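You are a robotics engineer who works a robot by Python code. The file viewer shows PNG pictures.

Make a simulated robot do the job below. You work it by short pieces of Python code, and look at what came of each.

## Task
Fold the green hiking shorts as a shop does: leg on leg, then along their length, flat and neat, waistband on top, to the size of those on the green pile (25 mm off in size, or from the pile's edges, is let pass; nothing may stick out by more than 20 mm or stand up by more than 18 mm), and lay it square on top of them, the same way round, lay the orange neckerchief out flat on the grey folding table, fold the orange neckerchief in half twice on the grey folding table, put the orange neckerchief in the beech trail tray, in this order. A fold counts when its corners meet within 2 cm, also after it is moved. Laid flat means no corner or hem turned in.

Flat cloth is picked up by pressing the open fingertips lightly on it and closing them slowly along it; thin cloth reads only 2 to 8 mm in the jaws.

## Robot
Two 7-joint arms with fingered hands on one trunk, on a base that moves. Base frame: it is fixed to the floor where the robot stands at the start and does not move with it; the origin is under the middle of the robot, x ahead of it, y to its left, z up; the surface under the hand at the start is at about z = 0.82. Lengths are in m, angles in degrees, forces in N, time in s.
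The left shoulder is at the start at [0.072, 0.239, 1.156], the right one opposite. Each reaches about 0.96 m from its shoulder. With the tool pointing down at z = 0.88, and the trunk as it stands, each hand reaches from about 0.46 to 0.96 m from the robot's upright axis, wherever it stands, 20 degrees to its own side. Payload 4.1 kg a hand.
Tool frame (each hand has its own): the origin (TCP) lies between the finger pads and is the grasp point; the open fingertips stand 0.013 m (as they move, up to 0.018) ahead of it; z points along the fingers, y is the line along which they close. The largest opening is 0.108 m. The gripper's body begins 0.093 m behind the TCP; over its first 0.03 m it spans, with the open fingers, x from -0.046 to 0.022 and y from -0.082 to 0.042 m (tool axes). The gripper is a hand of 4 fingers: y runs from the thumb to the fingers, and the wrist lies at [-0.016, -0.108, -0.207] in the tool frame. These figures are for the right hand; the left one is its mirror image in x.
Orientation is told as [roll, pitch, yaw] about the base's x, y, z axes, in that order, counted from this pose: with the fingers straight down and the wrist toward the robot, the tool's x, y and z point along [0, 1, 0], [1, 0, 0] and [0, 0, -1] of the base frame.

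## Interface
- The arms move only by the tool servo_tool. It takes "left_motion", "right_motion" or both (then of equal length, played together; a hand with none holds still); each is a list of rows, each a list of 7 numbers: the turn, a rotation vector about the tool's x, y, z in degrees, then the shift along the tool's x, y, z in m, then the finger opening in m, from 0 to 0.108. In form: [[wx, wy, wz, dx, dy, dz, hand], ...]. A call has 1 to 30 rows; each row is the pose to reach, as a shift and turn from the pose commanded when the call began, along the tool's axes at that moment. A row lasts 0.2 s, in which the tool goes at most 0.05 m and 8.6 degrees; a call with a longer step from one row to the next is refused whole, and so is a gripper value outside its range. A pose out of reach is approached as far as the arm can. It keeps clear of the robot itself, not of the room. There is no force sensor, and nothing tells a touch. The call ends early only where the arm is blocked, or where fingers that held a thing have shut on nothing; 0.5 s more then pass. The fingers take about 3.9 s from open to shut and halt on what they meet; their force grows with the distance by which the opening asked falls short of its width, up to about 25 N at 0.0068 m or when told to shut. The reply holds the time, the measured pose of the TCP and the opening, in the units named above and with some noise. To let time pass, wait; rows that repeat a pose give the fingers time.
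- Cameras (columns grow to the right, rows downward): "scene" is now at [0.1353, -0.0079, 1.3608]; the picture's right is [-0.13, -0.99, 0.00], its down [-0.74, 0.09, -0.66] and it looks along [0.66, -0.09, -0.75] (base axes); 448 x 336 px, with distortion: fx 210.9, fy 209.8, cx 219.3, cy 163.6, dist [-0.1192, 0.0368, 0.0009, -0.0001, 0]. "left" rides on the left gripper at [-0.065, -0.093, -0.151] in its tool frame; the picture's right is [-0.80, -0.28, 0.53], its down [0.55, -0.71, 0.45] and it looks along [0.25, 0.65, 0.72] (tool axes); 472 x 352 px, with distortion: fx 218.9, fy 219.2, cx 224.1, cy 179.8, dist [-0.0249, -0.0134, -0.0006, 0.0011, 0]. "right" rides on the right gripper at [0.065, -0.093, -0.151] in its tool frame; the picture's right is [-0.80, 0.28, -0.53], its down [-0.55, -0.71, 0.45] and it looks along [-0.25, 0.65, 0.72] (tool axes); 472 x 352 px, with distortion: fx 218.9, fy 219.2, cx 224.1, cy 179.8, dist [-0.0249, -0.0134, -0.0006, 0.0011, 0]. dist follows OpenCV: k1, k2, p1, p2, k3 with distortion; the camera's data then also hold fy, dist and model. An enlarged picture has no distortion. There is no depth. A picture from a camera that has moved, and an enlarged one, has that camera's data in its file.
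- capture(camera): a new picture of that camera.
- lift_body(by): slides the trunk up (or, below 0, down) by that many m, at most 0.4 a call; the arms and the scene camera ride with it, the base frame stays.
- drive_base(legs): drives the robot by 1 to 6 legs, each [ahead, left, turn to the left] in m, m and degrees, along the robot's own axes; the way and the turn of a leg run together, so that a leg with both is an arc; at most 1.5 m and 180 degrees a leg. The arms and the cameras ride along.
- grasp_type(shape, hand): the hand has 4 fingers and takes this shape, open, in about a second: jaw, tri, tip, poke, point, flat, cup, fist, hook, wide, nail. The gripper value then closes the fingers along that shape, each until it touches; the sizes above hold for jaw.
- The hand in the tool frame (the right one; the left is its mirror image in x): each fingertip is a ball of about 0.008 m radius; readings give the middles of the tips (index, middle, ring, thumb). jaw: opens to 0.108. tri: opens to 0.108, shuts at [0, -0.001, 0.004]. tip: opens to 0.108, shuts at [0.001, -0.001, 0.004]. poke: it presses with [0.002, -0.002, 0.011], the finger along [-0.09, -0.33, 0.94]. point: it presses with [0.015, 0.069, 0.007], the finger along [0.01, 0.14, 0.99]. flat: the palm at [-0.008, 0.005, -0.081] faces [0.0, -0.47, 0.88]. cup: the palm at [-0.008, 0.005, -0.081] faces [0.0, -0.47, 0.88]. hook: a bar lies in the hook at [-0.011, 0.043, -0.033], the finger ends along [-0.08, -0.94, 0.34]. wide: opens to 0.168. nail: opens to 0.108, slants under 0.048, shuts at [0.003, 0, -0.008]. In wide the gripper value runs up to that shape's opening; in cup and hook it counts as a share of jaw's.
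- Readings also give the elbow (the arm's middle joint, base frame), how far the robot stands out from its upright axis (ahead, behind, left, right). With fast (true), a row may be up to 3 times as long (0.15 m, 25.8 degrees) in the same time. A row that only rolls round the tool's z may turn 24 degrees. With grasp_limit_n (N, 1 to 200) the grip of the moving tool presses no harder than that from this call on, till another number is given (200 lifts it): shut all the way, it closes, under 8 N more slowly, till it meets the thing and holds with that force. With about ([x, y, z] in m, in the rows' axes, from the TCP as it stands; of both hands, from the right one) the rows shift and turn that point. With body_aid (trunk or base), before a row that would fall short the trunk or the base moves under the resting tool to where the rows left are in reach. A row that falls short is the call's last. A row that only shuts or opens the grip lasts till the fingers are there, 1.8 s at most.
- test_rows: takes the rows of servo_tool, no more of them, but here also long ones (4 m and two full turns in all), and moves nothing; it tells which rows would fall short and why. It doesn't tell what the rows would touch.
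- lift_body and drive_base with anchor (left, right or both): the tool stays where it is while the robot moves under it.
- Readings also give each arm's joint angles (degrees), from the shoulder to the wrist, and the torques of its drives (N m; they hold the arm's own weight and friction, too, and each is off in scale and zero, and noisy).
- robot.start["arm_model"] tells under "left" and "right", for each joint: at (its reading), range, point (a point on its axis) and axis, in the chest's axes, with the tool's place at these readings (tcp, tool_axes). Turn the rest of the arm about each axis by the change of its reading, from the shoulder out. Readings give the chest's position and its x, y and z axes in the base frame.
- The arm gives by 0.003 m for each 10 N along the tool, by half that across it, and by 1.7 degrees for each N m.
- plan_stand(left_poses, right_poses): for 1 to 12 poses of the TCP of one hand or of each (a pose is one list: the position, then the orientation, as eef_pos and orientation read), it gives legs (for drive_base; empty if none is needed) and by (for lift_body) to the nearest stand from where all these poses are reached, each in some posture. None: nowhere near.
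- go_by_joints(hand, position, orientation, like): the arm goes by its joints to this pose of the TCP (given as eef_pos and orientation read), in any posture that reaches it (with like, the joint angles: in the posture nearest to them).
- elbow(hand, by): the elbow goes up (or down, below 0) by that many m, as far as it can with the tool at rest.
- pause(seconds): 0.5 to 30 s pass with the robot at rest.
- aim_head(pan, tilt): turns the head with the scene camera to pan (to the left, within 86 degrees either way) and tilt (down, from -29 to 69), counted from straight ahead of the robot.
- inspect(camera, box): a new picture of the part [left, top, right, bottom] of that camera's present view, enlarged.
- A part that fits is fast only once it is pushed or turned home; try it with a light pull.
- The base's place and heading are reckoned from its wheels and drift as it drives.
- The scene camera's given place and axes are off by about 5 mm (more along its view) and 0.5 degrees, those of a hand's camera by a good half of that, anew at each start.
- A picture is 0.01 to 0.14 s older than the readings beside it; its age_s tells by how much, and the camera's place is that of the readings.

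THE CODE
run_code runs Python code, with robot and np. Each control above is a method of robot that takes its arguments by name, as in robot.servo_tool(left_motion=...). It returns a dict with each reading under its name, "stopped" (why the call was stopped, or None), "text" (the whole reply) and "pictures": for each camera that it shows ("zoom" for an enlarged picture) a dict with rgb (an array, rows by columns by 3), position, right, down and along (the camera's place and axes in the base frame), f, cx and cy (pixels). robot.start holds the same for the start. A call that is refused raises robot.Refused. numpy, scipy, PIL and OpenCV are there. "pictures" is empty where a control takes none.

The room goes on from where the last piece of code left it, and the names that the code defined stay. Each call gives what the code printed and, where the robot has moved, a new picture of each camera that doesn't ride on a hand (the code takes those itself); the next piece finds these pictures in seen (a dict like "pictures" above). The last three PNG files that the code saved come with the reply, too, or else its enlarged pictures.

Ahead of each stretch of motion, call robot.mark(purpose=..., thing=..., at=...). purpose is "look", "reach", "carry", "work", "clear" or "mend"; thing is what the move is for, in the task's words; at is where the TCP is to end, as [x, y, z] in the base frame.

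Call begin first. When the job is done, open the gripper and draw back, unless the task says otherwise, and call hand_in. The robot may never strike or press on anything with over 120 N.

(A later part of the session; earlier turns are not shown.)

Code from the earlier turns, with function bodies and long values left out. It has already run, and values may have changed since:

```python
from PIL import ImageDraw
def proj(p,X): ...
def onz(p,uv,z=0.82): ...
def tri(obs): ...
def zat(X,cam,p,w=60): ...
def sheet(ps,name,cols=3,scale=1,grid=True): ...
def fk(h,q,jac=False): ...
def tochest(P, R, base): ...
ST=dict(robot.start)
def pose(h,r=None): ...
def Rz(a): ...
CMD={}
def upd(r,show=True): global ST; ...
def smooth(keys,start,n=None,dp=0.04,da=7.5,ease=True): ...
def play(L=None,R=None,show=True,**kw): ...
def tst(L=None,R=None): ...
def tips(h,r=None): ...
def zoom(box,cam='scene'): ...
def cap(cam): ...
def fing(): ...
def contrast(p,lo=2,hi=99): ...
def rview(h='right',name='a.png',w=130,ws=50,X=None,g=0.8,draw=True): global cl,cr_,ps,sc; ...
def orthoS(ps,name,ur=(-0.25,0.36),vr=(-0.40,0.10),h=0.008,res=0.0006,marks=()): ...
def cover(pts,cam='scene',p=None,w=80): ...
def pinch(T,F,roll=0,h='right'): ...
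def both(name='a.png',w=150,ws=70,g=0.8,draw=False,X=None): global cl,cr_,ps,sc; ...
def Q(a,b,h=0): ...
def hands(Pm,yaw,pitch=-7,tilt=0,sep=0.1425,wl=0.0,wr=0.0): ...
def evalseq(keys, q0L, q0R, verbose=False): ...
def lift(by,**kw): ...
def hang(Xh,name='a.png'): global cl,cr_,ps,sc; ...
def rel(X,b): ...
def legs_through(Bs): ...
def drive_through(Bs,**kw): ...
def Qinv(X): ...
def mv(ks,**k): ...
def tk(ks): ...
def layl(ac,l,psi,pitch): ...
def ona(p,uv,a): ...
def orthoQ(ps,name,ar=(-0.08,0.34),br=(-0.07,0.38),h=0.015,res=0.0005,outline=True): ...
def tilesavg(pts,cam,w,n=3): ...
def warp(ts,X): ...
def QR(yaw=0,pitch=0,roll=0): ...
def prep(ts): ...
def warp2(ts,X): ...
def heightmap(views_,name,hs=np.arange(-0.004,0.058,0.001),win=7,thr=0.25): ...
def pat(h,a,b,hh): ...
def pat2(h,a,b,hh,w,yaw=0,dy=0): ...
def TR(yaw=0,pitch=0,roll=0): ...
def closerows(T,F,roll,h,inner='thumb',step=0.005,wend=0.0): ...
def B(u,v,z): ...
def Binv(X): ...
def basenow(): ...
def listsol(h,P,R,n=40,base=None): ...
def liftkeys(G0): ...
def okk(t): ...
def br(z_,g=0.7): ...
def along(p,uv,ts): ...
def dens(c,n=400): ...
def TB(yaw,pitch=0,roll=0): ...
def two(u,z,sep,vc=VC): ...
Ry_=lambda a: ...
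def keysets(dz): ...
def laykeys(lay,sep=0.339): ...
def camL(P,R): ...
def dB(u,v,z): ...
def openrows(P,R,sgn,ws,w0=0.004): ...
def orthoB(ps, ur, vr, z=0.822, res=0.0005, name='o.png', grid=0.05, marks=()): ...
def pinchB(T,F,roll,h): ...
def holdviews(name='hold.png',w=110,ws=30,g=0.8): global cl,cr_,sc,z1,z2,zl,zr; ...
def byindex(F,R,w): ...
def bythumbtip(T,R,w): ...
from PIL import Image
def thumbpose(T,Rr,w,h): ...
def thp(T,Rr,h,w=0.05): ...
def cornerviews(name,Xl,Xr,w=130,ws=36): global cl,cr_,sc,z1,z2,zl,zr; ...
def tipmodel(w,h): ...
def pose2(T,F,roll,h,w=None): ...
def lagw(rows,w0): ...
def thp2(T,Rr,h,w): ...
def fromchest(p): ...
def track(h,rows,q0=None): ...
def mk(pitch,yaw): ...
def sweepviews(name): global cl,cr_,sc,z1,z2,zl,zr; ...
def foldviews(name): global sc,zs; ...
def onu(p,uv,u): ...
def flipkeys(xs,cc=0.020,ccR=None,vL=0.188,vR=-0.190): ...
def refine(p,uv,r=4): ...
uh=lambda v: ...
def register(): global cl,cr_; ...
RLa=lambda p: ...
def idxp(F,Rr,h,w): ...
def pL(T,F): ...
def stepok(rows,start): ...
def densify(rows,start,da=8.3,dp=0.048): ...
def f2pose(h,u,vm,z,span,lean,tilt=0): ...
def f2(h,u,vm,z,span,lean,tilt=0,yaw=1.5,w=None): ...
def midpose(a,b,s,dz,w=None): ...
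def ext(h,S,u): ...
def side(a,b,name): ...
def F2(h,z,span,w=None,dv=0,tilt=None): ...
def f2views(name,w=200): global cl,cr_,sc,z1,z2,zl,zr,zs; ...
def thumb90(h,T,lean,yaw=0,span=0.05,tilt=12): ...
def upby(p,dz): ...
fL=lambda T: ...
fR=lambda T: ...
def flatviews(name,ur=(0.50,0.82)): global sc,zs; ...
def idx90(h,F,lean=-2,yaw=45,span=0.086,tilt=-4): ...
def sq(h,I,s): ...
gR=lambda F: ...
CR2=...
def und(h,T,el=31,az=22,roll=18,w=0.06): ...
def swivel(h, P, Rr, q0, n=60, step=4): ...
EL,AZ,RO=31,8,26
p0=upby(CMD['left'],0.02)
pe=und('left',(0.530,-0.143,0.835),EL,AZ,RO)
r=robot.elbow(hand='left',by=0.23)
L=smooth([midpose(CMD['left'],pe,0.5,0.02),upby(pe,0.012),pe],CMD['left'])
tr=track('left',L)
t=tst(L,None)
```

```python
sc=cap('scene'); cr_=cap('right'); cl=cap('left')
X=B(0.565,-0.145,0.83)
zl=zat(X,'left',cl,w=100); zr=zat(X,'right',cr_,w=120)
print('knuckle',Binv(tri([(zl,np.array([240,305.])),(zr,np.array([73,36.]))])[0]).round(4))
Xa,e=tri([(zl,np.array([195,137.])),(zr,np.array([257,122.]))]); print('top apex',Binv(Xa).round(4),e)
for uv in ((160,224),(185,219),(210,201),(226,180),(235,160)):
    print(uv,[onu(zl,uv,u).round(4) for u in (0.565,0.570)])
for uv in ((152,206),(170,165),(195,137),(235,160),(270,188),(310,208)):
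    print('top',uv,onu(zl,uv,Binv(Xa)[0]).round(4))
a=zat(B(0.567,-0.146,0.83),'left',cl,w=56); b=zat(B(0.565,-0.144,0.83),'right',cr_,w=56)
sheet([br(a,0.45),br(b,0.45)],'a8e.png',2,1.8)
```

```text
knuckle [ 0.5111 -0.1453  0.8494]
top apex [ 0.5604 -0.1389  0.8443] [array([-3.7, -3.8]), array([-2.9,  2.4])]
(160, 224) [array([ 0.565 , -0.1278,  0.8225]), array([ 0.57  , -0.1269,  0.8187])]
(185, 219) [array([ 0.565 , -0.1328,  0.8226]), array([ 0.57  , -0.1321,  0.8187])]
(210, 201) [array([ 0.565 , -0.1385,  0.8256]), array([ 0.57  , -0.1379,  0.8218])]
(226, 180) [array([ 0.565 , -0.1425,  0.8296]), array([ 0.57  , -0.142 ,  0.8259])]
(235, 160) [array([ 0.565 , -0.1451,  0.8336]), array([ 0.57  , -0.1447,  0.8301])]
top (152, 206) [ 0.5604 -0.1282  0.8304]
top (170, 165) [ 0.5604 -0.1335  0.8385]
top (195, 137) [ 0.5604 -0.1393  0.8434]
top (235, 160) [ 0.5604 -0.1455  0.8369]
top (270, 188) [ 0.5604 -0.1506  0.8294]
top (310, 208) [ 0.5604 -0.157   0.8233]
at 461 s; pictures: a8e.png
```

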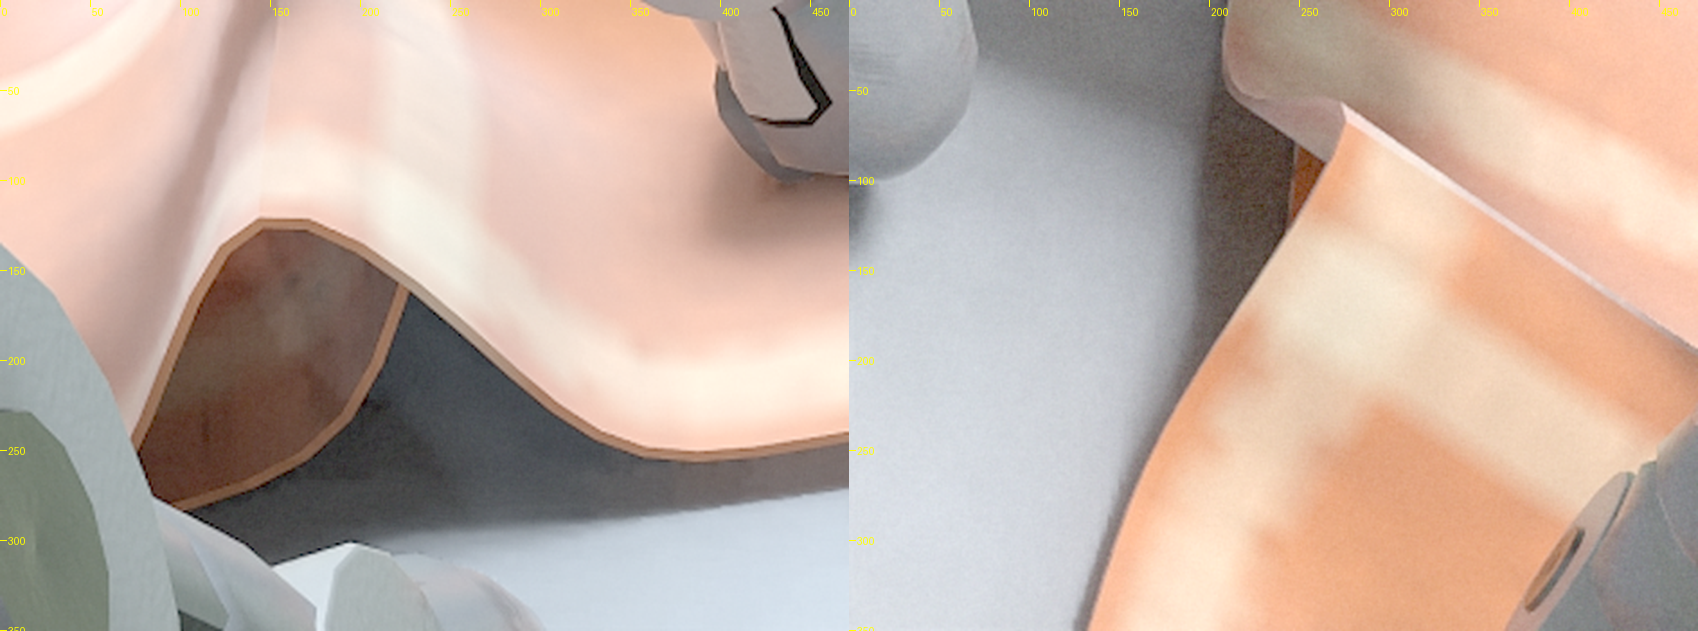

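```python
sc=cap('scene')
orthoB([sc],(0.18,0.42),(-0.35,0.45),z=0.82,res=0.0006,name='edge0.png')
robot.mark(purpose='look',thing='floor behind the robot',at=[float(x) for x in CMD['left'][0]])
r=robot.aim_head(pan=-86,tilt=52); upd(r,False); bk=cap('scene')
r=robot.aim_head(pan=4,tilt=38); upd(r,False)
im=Image.fromarray(br(bk,0.8)['rgb']).resize((448*2,336*2),Image.LANCZOS); d=ImageDraw.Draw(im)
for a in np.arange(0,360,6):
    for c,col in((-0.33,(255,0,0)),(0,(0,255,255))):
        uv=proj(bk,B(c+0.33*np.cos(np.radians(a)),0.33*np.sin(np.radians(a)),0.0))*2
        d.ellipse([uv[0]-2,uv[1]-2,uv[0]+2,uv[1]+2],fill=col)
im.save('back.png')
print([l for l in r['text'].split('\n') if 'stands' in l or 'robot x' in l])
```

```text
['robot x, y, heading: [0.0597, 0.3012, -11.3]', 'stands out: [0.64, 0.29, 0.33, 0.56]']
at 465 s; pictures: scene, edge0.png, back.png
```

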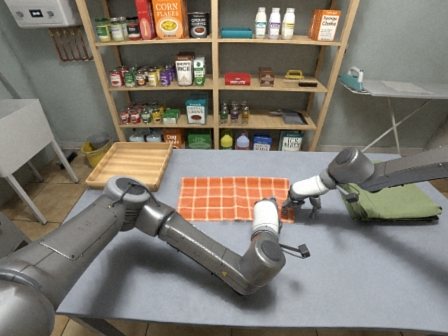

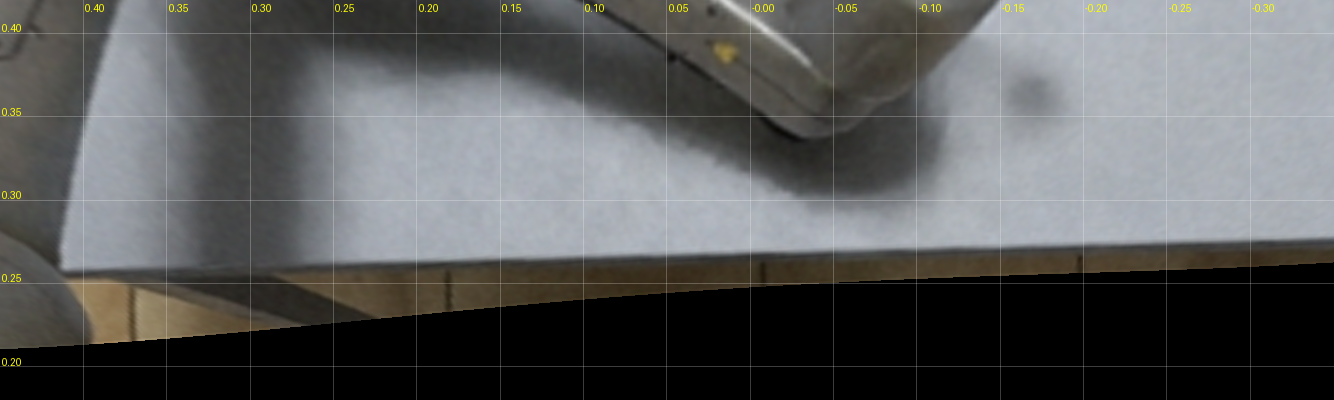

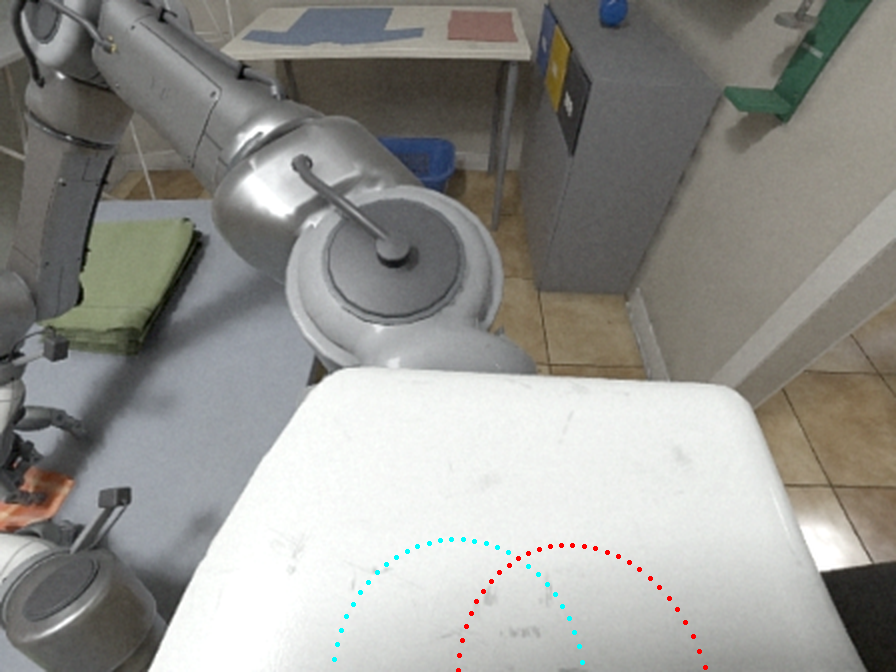

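```python
for uv in ((627,303),(638,340),(649,376),(538,291),(626,293),(756,407),(824,573),(894,563),(860,665)):
    print(uv,Binv(onz(bk,np.array(uv)/2.0,0.0)).round(3))
orthoB([bk],(-1.4,0.3),(-1.9,0.2),z=0.0,res=0.002,name='back_o.png',grid=0.2)
```

```text
(627, 303) [-0.69  -1.326  0.   ]
(638, 340) [-0.693 -1.124  0.   ]
(649, 376) [-0.699 -0.951  0.   ]
(538, 291) [-0.297 -1.367  0.   ]
(626, 293) [-0.698 -1.387  0.   ]
(756, 407) [-1.096 -0.834  0.   ]
(824, 573) [-1.094 -0.275  0.   ]
(894, 563) [-1.322 -0.316  0.   ]
(860, 665) [-1.072 -0.067  0.   ]
at 465 s; pictures: back_o.png
```

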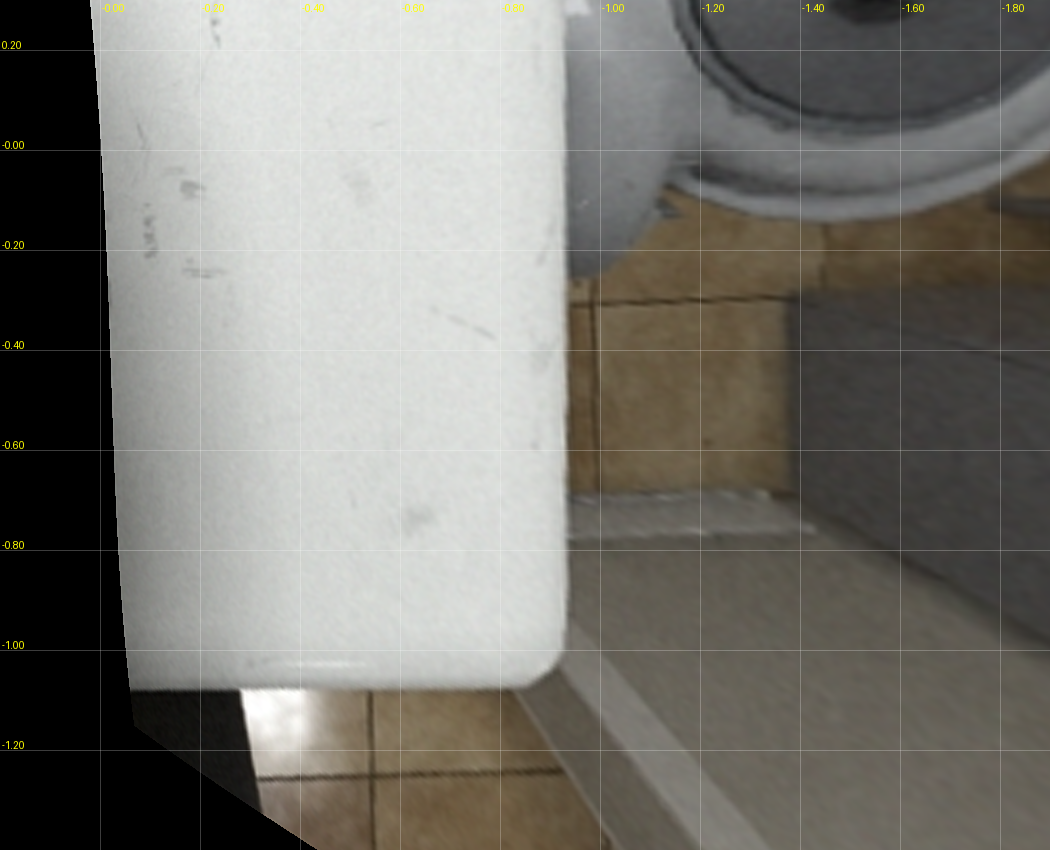

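```python
gL=lambda F: idx90('left',F,yaw=80,lean=-4)
CL=np.array([0.587,0.112,0.8296])
p1=gL(CL+[0,0,0.012])
L=smooth([upby(CMD['left'],0.02),midpose(CMD['left'],p1,0.55,0.03),p1],CMD['left'])
L+=[gL(CL+[0,0,0.005]),gL(CL+[0,0,0.001]),gL(CL),gL(CL)]
R=[gR(CR2+[-0.15*b,b,0]) for b in (0.017,0.014,0.011,0.008,0.005,0.002,0.0,-0.001)]
tr=track('left',L); print(len(L),[round(float(x[2][2]),2) for x in tr],min(x[1] for x in tr),tr[-1][0].round(0))
print('tip z',[round(float(min((r_[0]+r_[1]@k)[2] for k in tipmodel(r_[2],'left'))),4) for r_ in L])
t=tst(L,R); print(t)
if okk(t):
    robot.mark(purpose='reach',thing='orange neckerchief',at=[float(x) for x in L[-1][0]])
    play(L,R)
    print([ [Binv(x).round(4) for x in (tips(h)[0],tips(h)[3])] for h in('left','right')])
    flatviews('a9.png')
```

```text
15 [1.03, 1.03, 1.05, 1.06, 1.08, 1.1, 1.12, 1.14, 1.15, 1.16, 1.16, 1.16, 1.15, 1.15, 1.15] 0.9066310514212728 [ 74.  58. -99. 132.  31. -66. 103.]
tip z [0.8541, 0.8572, 0.8601, 0.8632, 0.8664, 0.8696, 0.8697, 0.8651, 0.859, 0.8507, 0.8416, 0.8346, 0.8306, 0.8296, 0.8296]
every row is in reach
t 468.8 stopped None base [0.0597, 0.3012, -11.3] chest [0.0619, 0.3023, 1.1608]
  left [0.6184, 0.3099, 0.8355] [-3.8, 3.4, -17.8] w 0.0729 q [74.9, 57.6, -100.4, 131.1, 29.4, -65.4, 104.5]
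  right [0.585, -0.0445, 0.8362] [2.1, 3.2, 67.3] w 0.0742 q [93.2, 64.7, -130.0, 94.5, -15.4, 29.2, 87.5]
  err left [ 0.0016  0.0005 -0.0007] [-0.  -0.2  0.2]
  err right [-0.0017 -0.0004  0.    ] [ 0.3  0.2 -0.1]
["left joints allow a turn about the tool's z of: [360.0, -80.0]", "right joints allow a turn about the tool's z of: [200.0, -360.0]"]
[[array([0.5889, 0.1133, 0.8295]), array([0.5035, 0.1279, 0.834 ])], [array([ 0.5911, -0.1939,  0.8291]), array([ 0.5792, -0.2807,  0.8362])]]
at 469 s; pictures: scene, oa9.png
```

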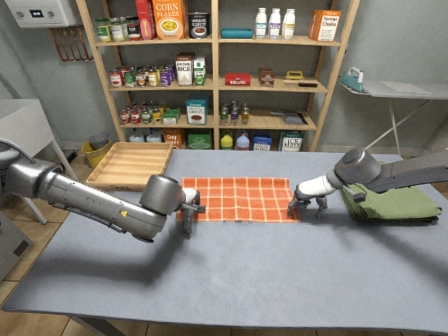

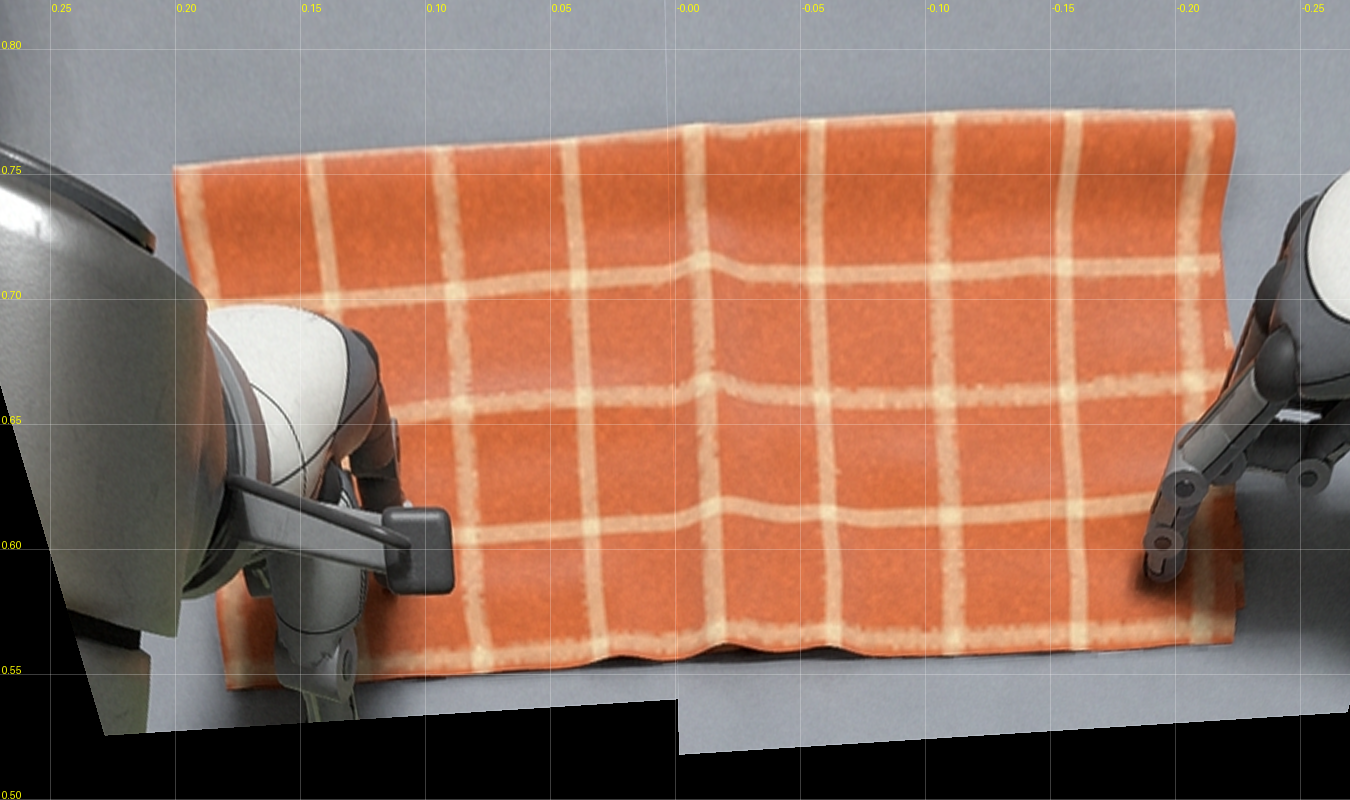

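```python
CR4=CR2+[0,-0.001,0]
ds=(0.002,0.007,0.015,0.024,0.031,0.035)
L=[gL(CL+[-d*0.88,0.001*d/0.035,0]) for d in ds]; R=[gR(CR4+[-d,0,0]) for d in ds]
t=tst(L,R); print(t)
if okk(t):
    robot.mark(purpose='work',thing='orange neckerchief',at=[float(x) for x in B(0.28,0.11,0.836)])
    play(L,R)
    CL5=CL+[-0.035*0.88,0.001,0]; CR5=CR4+[-0.035,0,0]
    print([ [Binv(x).round(4) for x in (tips(h)[0],tips(h)[3])] for h in('left','right')])
    sc=cap('scene'); zs=[zoom([155,168,245,236],'scene'),zoom([232,170,322,238],'scene')]
    orthoB(zs,(0.48,0.78),(-0.27,0.27),z=0.8235,res=0.0004,name='oa10.png')
    cr_=cap('right'); cl=cap('left')
    sheet([br(cl,0.7),br(zat(B(0.54,-0.2,0.822),'right',cr_,w=160),0.7)],'a10c.png',2,1.8)
```

```text
every row is in reach
t 470.4 stopped None base [0.0597, 0.3012, -11.3] chest [0.0619, 0.3021, 1.1608]
  left [0.5888, 0.3166, 0.8354] [-3.9, 3.3, -17.8] w 0.0736 q [73.1, 58.4, -100.6, 135.9, 26.3, -69.2, 106.8]
  right [0.5512, -0.0383, 0.8362] [2.0, 3.3, 67.3] w 0.0739 q [94.4, 67.9, -131.7, 101.3, -18.1, 25.1, 88.8]
  err left [ 0.002   0.0002 -0.0008] [-0.2 -0.2  0.2]
  err right [-0.001  -0.0011  0.    ] [ 0.2  0.1 -0.1]
["left joints allow a turn about the tool's z of: [360.0, -80.0]", "right joints allow a turn about the tool's z of: [160.0, -360.0]"]
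[[array([0.5593, 0.1138, 0.829 ]), array([0.4731, 0.1287, 0.8339])], [array([ 0.5571, -0.1946,  0.8284]), array([ 0.5448, -0.2812,  0.8363])]]
at 470 s; pictures: scene, oa10.png, a10c.png
```

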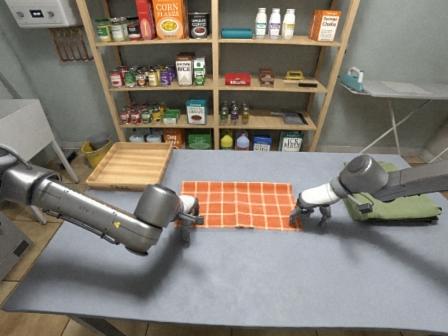

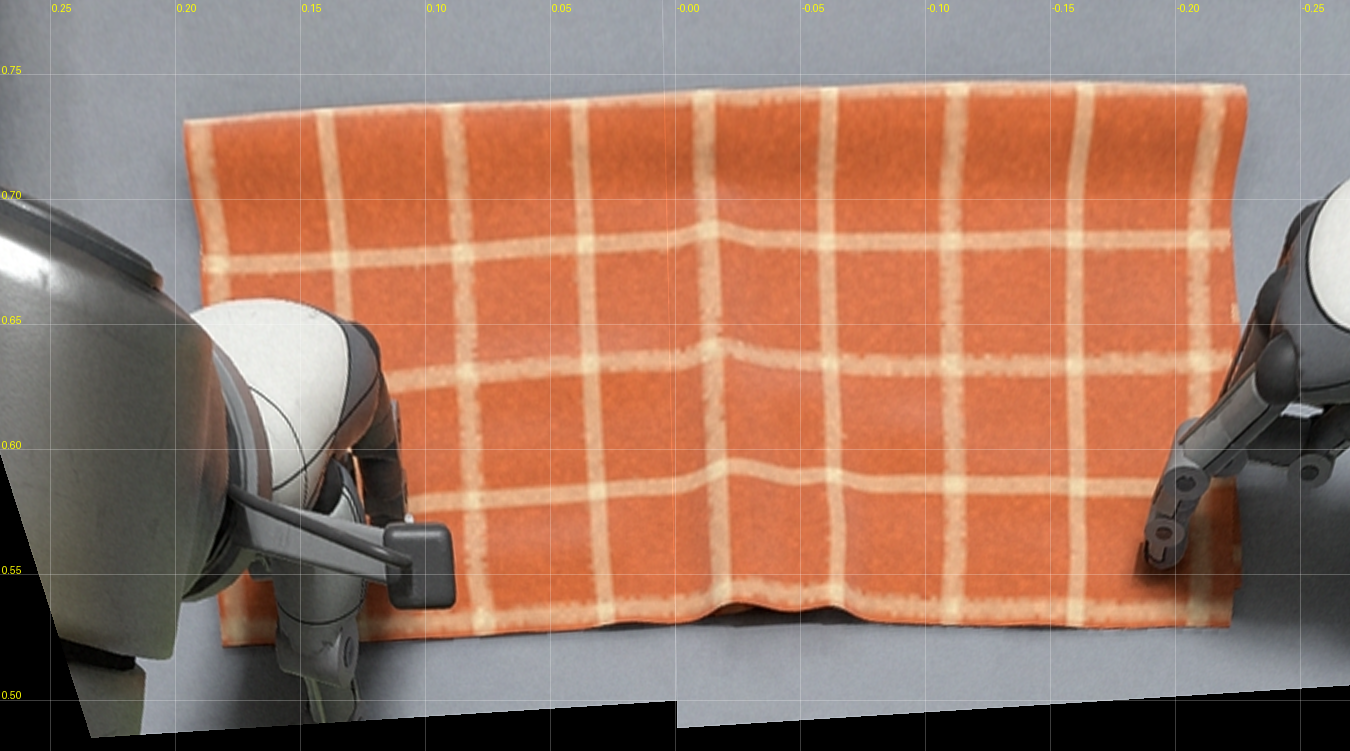

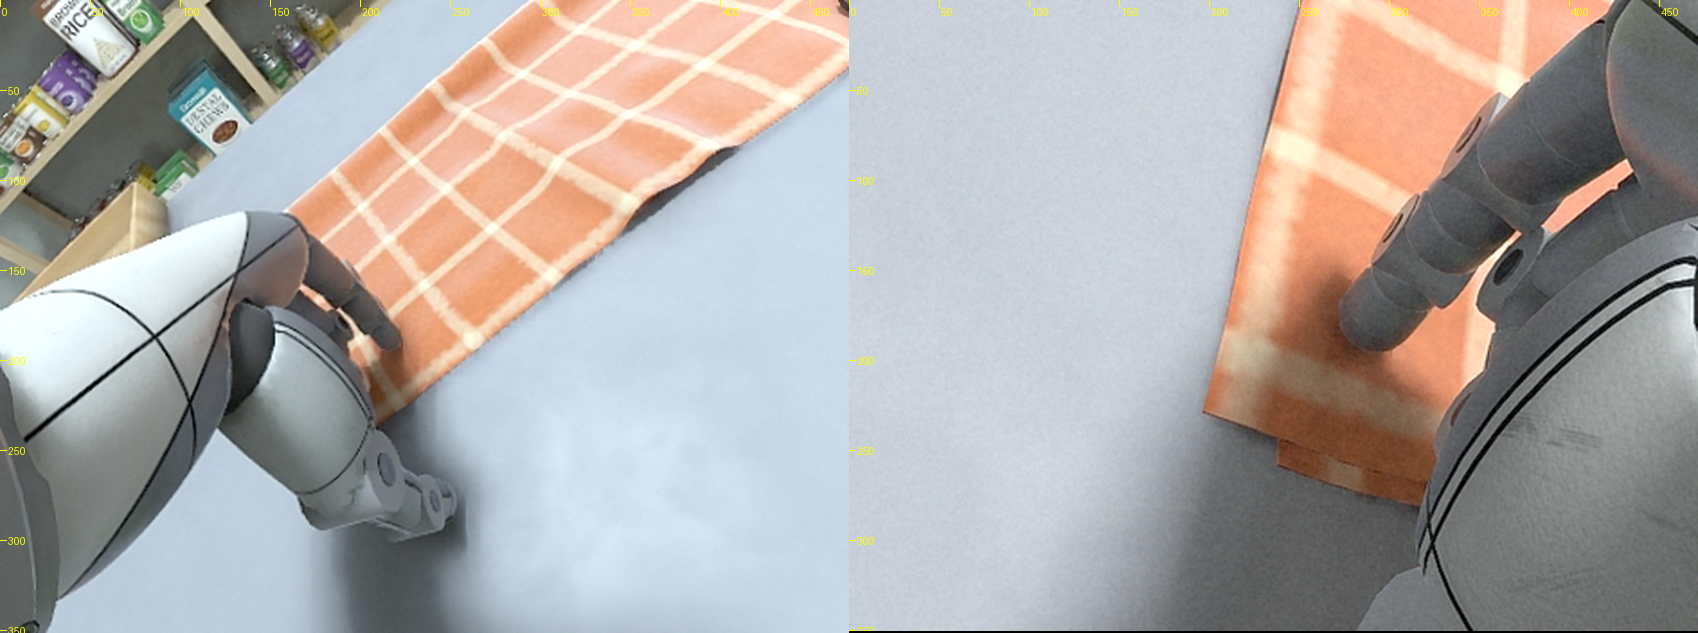

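```python
def ride(legs):
    b0=np.array(basenow(),float); r=robot.drive_base(legs=legs); upd(r,False); b1=np.array(basenow(),float)
    Rd=Rz(b1[2]-b0[2])
    for h in('left','right'):
        P,Rr,w=CMD[h]; CMD[h]=(Rd@(P-np.r_[b0[:2],0])+np.r_[b1[:2],0],Rd@Rr,w)
    upd(r)
    for h in('left','right'): print('  err',h,(pose(h)[0]-CMD[h][0]).round(4))
    return r
print(basenow())
CL5=CL5+[0,0,-0.0013]
play([gL(CL5)],[gR(CR5)])
```

```text
(0.0597, 0.3012, -11.3, 1.1608)
t 470.9 stopped None base [0.0597, 0.3012, -11.3] chest [0.0618, 0.3022, 1.1608]
  left [0.5889, 0.3162, 0.8352] [-3.9, 3.1, -17.8] w 0.0733 q [73.0, 58.3, -100.6, 135.9, 26.1, -69.3, 106.8]
  right [0.5509, -0.0377, 0.8355] [2.1, 3.3, 67.3] w 0.0703 q [94.3, 67.8, -131.7, 101.3, -18.1, 25.1, 88.8]
  err left [ 0.0021 -0.0002  0.0003] [-0.2 -0.4  0.2]
  err right [-0.0013 -0.0005 -0.0007] [ 0.2  0.2 -0.1]
["left joints allow a turn about the tool's z of: [360.0, -80.0]", "right joints allow a turn about the tool's z of: [160.0, -360.0]"]
at 471 s; pictures: scene
```

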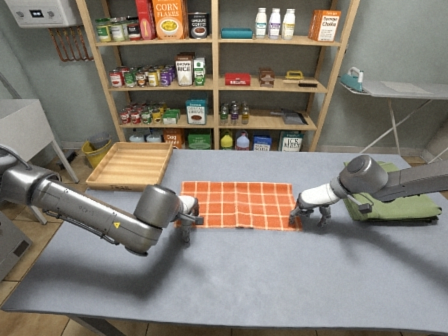

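```python
CR5=CR5+[0,0,-0.001]
play(None,[gR(CR5)],show=False)
r=ride([[-0.14,0,0]])
print([ [Binv(x).round(4) for x in (tips(h)[0],tips(h)[3])] for h in('left','right')])
def flat2(name,ur,vr=(-0.27,0.27),z=0.8235,res=0.0004,nx=2):
    global sc,zs
    sc=cap('scene'); zs=[]; vs=np.linspace(vr[1],vr[0],nx+1)
    for a,b in zip(vs[:-1],vs[1:]):
        uv=np.array([proj(sc,B(u,v,z)) for u in ur for v in(a,b)]); lo=uv.min(0)-2; hi=uv.max(0)+2
        w=max(hi[0]-lo[0],(hi[1]-lo[1])/0.75); c=(lo+hi)/2; x0=np.clip(c[0]-w/2,0,448-w); y0=np.clip(c[1]-w*0.375,0,336-w*0.75)
        zs.append(zoom([x0,y0,x0+w,y0+w*0.75],'scene'))
    orthoB(zs,ur,vr,z=z,res=res,name=name)
flat2('oa11.png',(0.35,0.63))
cr_=cap('right'); cl=cap('left')
sheet([br(cl,0.7),br(zat(B(0.40,-0.2,0.822),'right',cr_,w=160),0.7)],'a11c.png',2,1.8)
```

```text
t 473.4 stopped None base [-0.0824, 0.3313, -11.4] chest [-0.0758, 0.3301, 1.1608]
  left [0.4517, 0.3424, 0.8353] [-3.9, 3.1, -18.0] w 0.0736 q [72.9, 58.2, -100.6, 135.8, 26.1, -69.2, 106.8]
  right [0.4134, -0.0109, 0.8356] [2.1, 3.2, 67.2] w 0.0716 q [94.1, 67.8, -131.5, 101.2, -18.0, 25.2, 88.6]
  err left [ 0.007  -0.0032  0.0004]
  err right [ 0.0039 -0.003   0.0004]
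[[array([0.4187, 0.1118, 0.8288]), array([0.3337, 0.1273, 0.8336])], [array([ 0.4168, -0.1954,  0.8288]), array([ 0.4042, -0.2814,  0.8356])]]
at 473 s; pictures: scene, oa11.png, a11c.png
```

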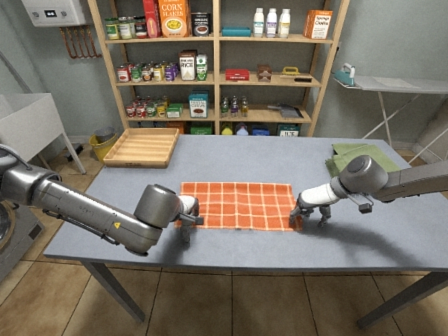

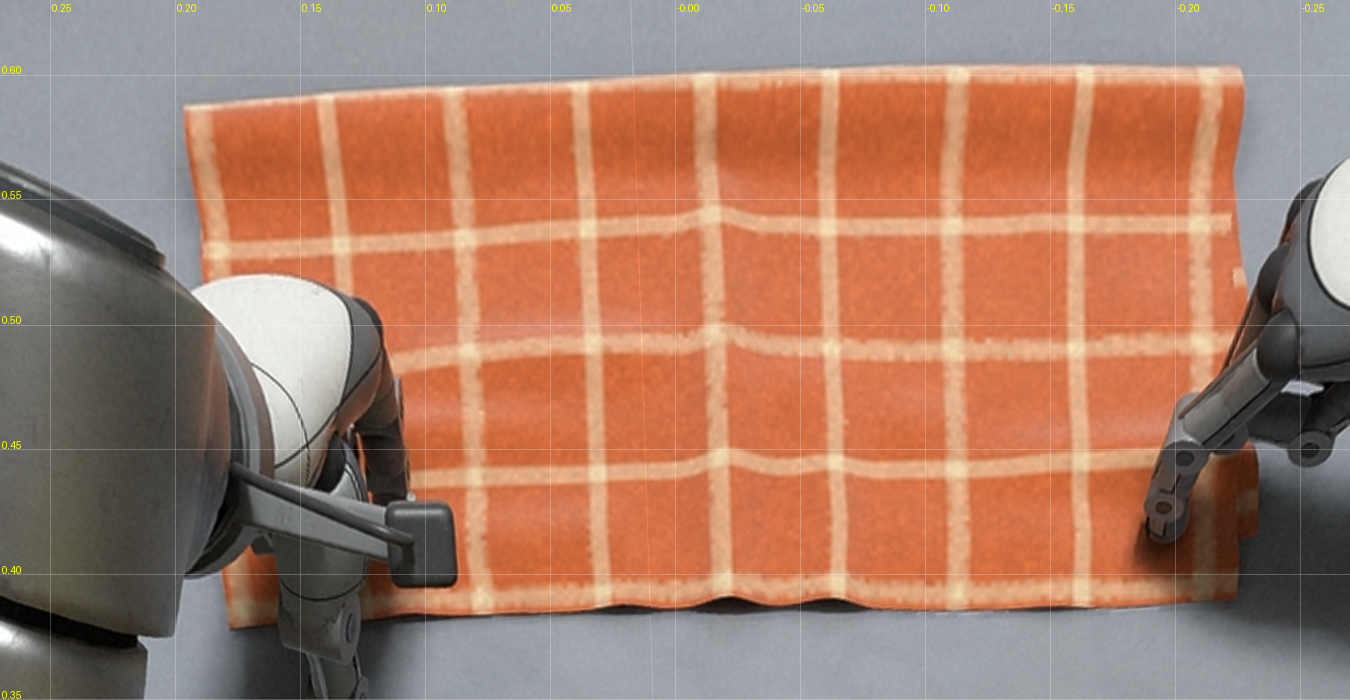

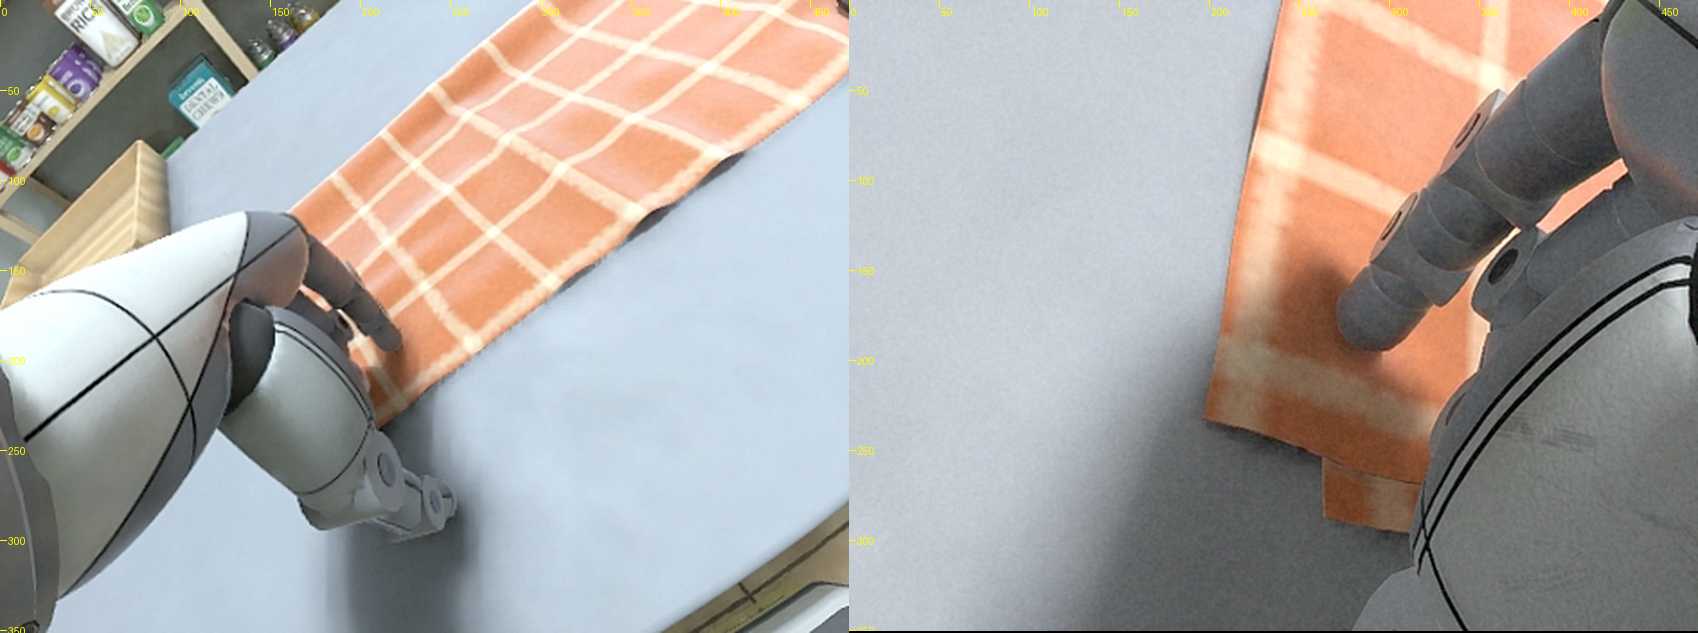

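```python
for h,e in(('left',np.array([0.0021,-0.0002,0.0003])),('right',np.array([-0.0012,-0.0006,0.0004]))):
    CMD[h]=(pose(h)[0]-e,CMD[h][1],CMD[h][2])
gL=lambda F: idx90('left',F,yaw=80,lean=-4)
L=smooth([upby(CMD['left'],0.012),gL([0.423,0.125,0.855])],CMD['left'],n=4)
R=smooth([upby(CMD['right'],0.012),gR([0.425,-0.229,0.855])],CMD['right'],n=4)
t=tst(L,R); print(t)
if okk(t):
    robot.mark(purpose='mend',thing='orange neckerchief',at=[float(x) for x in R[-1][0]])
    play(L,R,show=False)
    r=robot.drive_base(legs=[[-0.13,0,0]],anchor='both'); upd(r)
    for h in('left','right'): print(h,(pose(h)[0]-CMD[h][0]).round(4),Binv(ST[h+'_elbow']).round(2))
    print([ [Binv(x).round(4) for x in (tips(h)[0],tips(h)[3])] for h in('left','right')])
    flat2('oa12.png',(0.24,0.63))
    cr_=cap('right'); cl=cap('left')
    sheet([br(zat(B(0.385,0.13,0.822),'left',cl,w=200),0.7),br(zat(B(0.41,-0.22,0.822),'right',cr_,w=160),0.7)],'a12c.png',2,1.8)
```

```text
every row is in reach
t 477.8 stopped None base [-0.2082, 0.3544, -11.7] chest [-0.2032, 0.3564, 1.1609]
  left [0.4596, 0.3532, 0.8626] [-3.9, 3.1, -18.1] w 0.0739 q [80.3, 56.0, -97.5, 115.0, 42.8, -54.7, 91.6]
  right [0.4122, -0.0482, 0.8624] [2.1, 3.1, 67.1] w 0.0719 q [88.1, 57.7, -121.7, 67.5, -14.5, 49.0, 86.9]
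left [ 0.001  -0.0011  0.001 ] [0.13 0.46 1.19]
right [-0.0031 -0.0022  0.0008] [ 0.12 -0.46  1.22]
[[array([0.4255, 0.124 , 0.8562]), array([0.3393, 0.1395, 0.8609])], [array([ 0.4225, -0.2301,  0.8568]), array([ 0.4103, -0.3182,  0.8623])]]
at 478 s; pictures: scene, oa12.png, a12c.png
```

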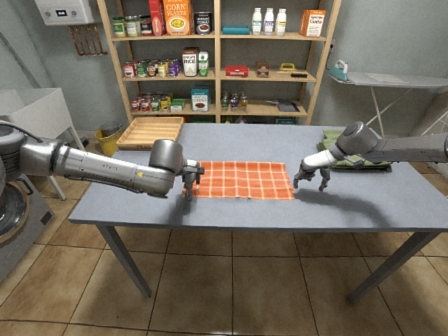

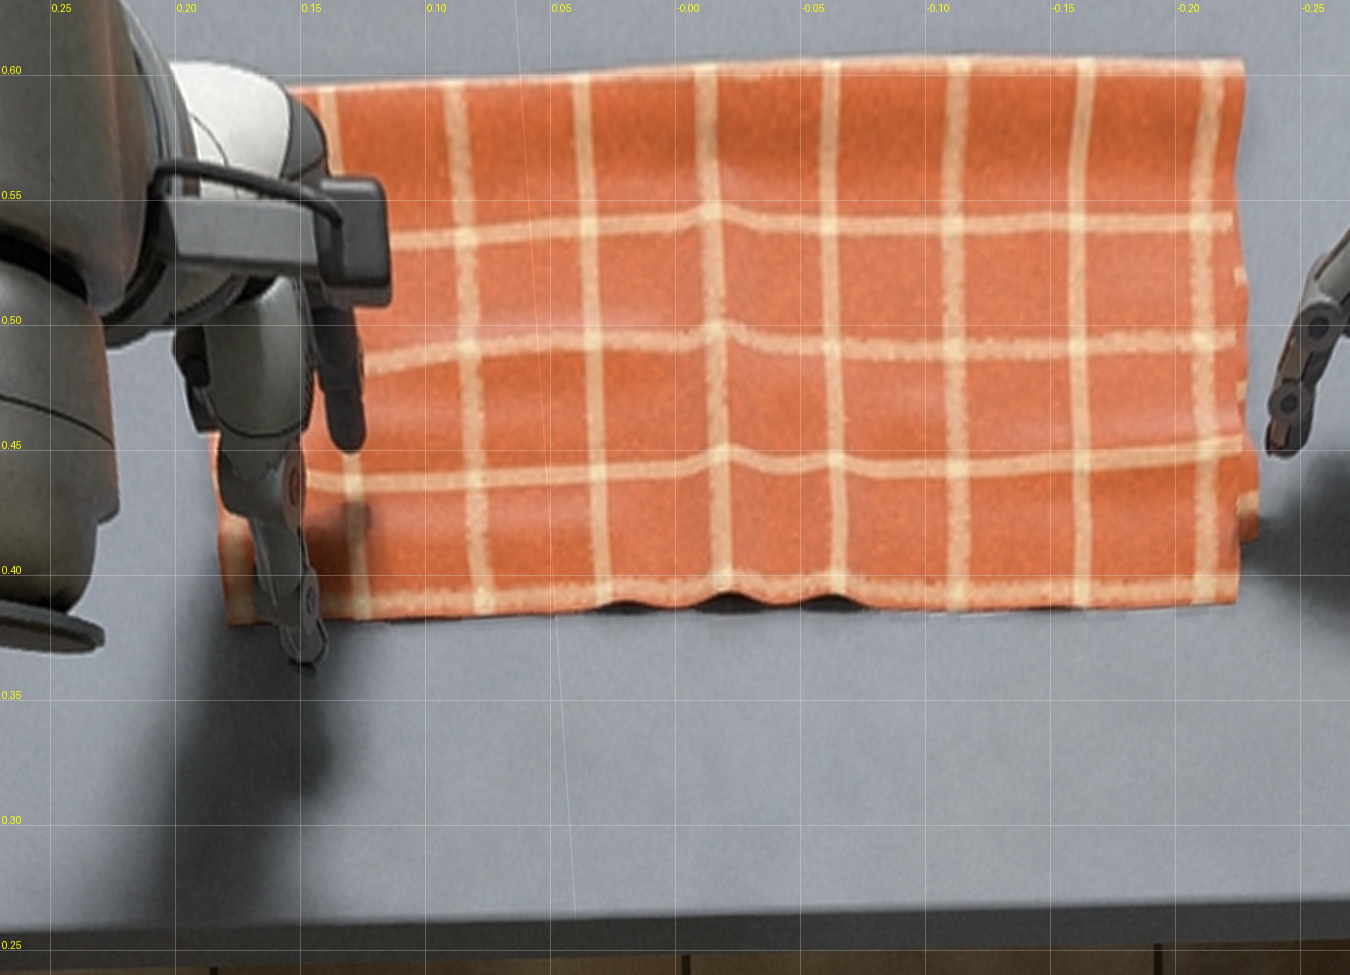

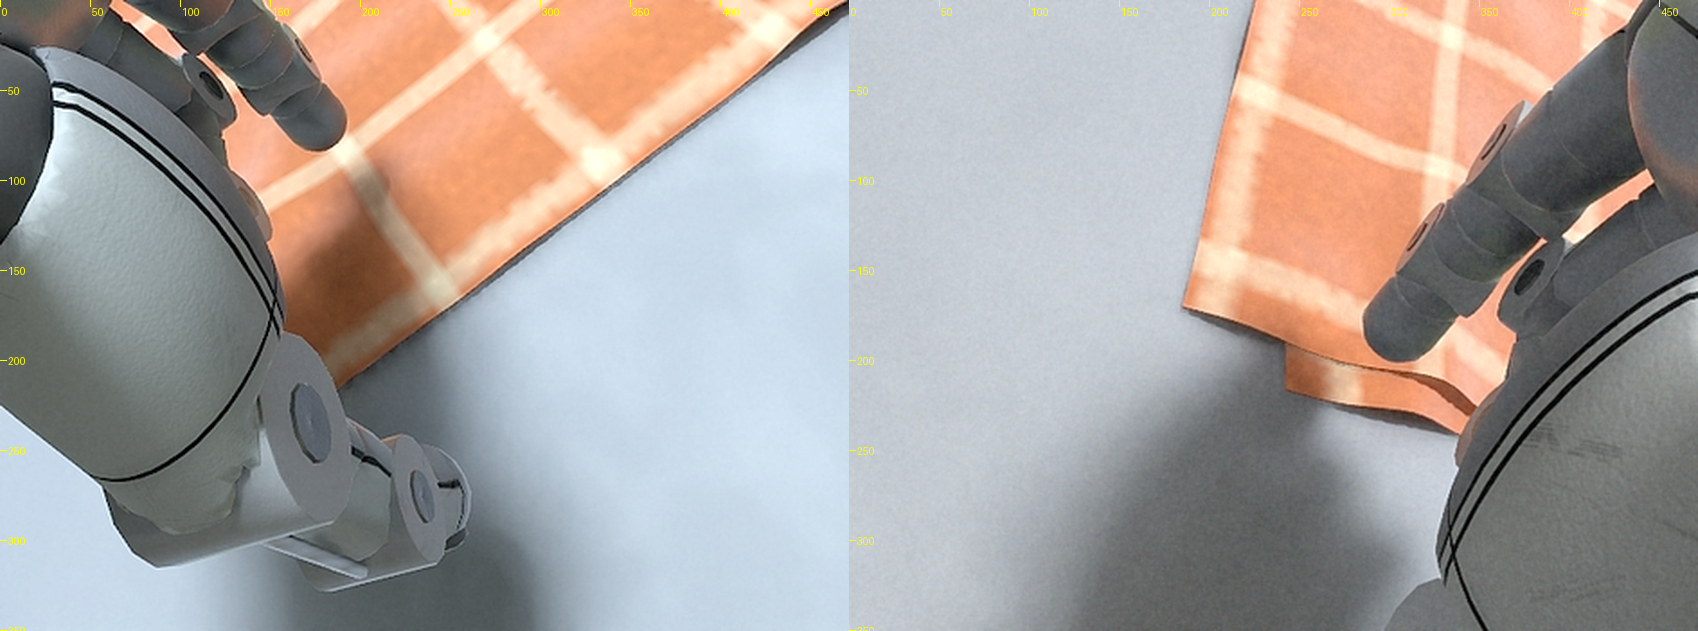

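```python
EFREE={'left':np.array([0.0012,0,-0.0008]),'right':np.array([-0.0010,-0.0005,-0.0007])}
for h in('left','right'): CMD[h]=(pose(h)[0]-EFREE[h],pose(h)[1],CMD[h][2])
zr=zat(B(0.41,-0.22,0.822),'right',cr_,w=160)
for n,uv,z in (('low corner',(243,216),0.822),('low edge',(275,223),0.822),('low edge',(300,227),0.823),('top edge',(243,191),0.8235),('top edge',(275,201),0.8235),('top edge',(300,205),0.825),('top corner',(186,170),0.823)):
    print(n,Binv(onz(zr,np.array(uv,float),z)).round(4))
SR=np.array([0.429,-0.2295,0.828]); SL=np.array([0.428,0.128,0.8296])
L=smooth([gL(SL+[0,0,0.008])],CMD['left'],n=3); R=smooth([gR(SR+[0,0,0.008])],CMD['right'],n=3)
play(L,R)
print([ [Binv(x).round(4) for x in (tips(h)[0],tips(h)[3])] for h in('left','right')])
sc=cap('scene'); cr_=cap('right')
zr=zat(B(0.425,-0.229,0.824),'right',cr_,w=80); z2=zat(B(0.425,-0.229,0.826),'scene',sc,w=20)
out=[]
for p in (zr,z2):
    q=br(p,0.6); im=Image.fromarray(q['rgb']); d=ImageDraw.Draw(im); F=tips('right')[0]
    for X,col in ((F,(0,255,0)),(np.r_[F[:2],0.8215],(0,255,255))):
        uv=proj(p,X); d.ellipse([uv[0]-2,uv[1]-2,uv[0]+2,uv[1]+2],fill=col)
    q=dict(q); q['rgb']=np.array(im); out.append(q)
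sheet(out,'a13.png',2,1.8)
```

```text
low corner [ 0.4156 -0.235   0.822 ]
low edge [ 0.4292 -0.2328  0.822 ]
low edge [ 0.4396 -0.2309  0.823 ]
top edge [ 0.413  -0.2257  0.8235]
top edge [ 0.4269 -0.2244  0.8235]
top edge [ 0.4372 -0.2227  0.825 ]
top corner [ 0.3895 -0.2261  0.823 ]
t 478.9 stopped None base [-0.208, 0.3543, -11.7] chest [-0.2021, 0.3562, 1.1609]
  left [0.4657, 0.3558, 0.8434] [-3.9, 3.7, -18.1] w 0.0739 q [78.5, 55.1, -97.7, 112.8, 41.9, -53.4, 91.0]
  right [0.4186, -0.0474, 0.8415] [1.6, 3.5, 67.1] w 0.0719 q [86.0, 56.0, -121.3, 65.5, -14.2, 48.0, 85.7]
  err left [ 0.0017 -0.0004 -0.0008] [-0.1  0.2 -0.1]
  err right [-0.0005 -0.0001 -0.0011] [-0.1 -0.2 -0.3]
["left joints allow a turn about the tool's z of: [40.0, -110.0]", "right joints allow a turn about the tool's z of: [50.0, -50.0]"]
[[array([0.431 , 0.1277, 0.8366]), array([0.3448, 0.1433, 0.8422])], [array([ 0.4287, -0.2281,  0.8356]), array([ 0.4164, -0.3161,  0.8418])]]
at 479 s; pictures: scene, a13.png
```

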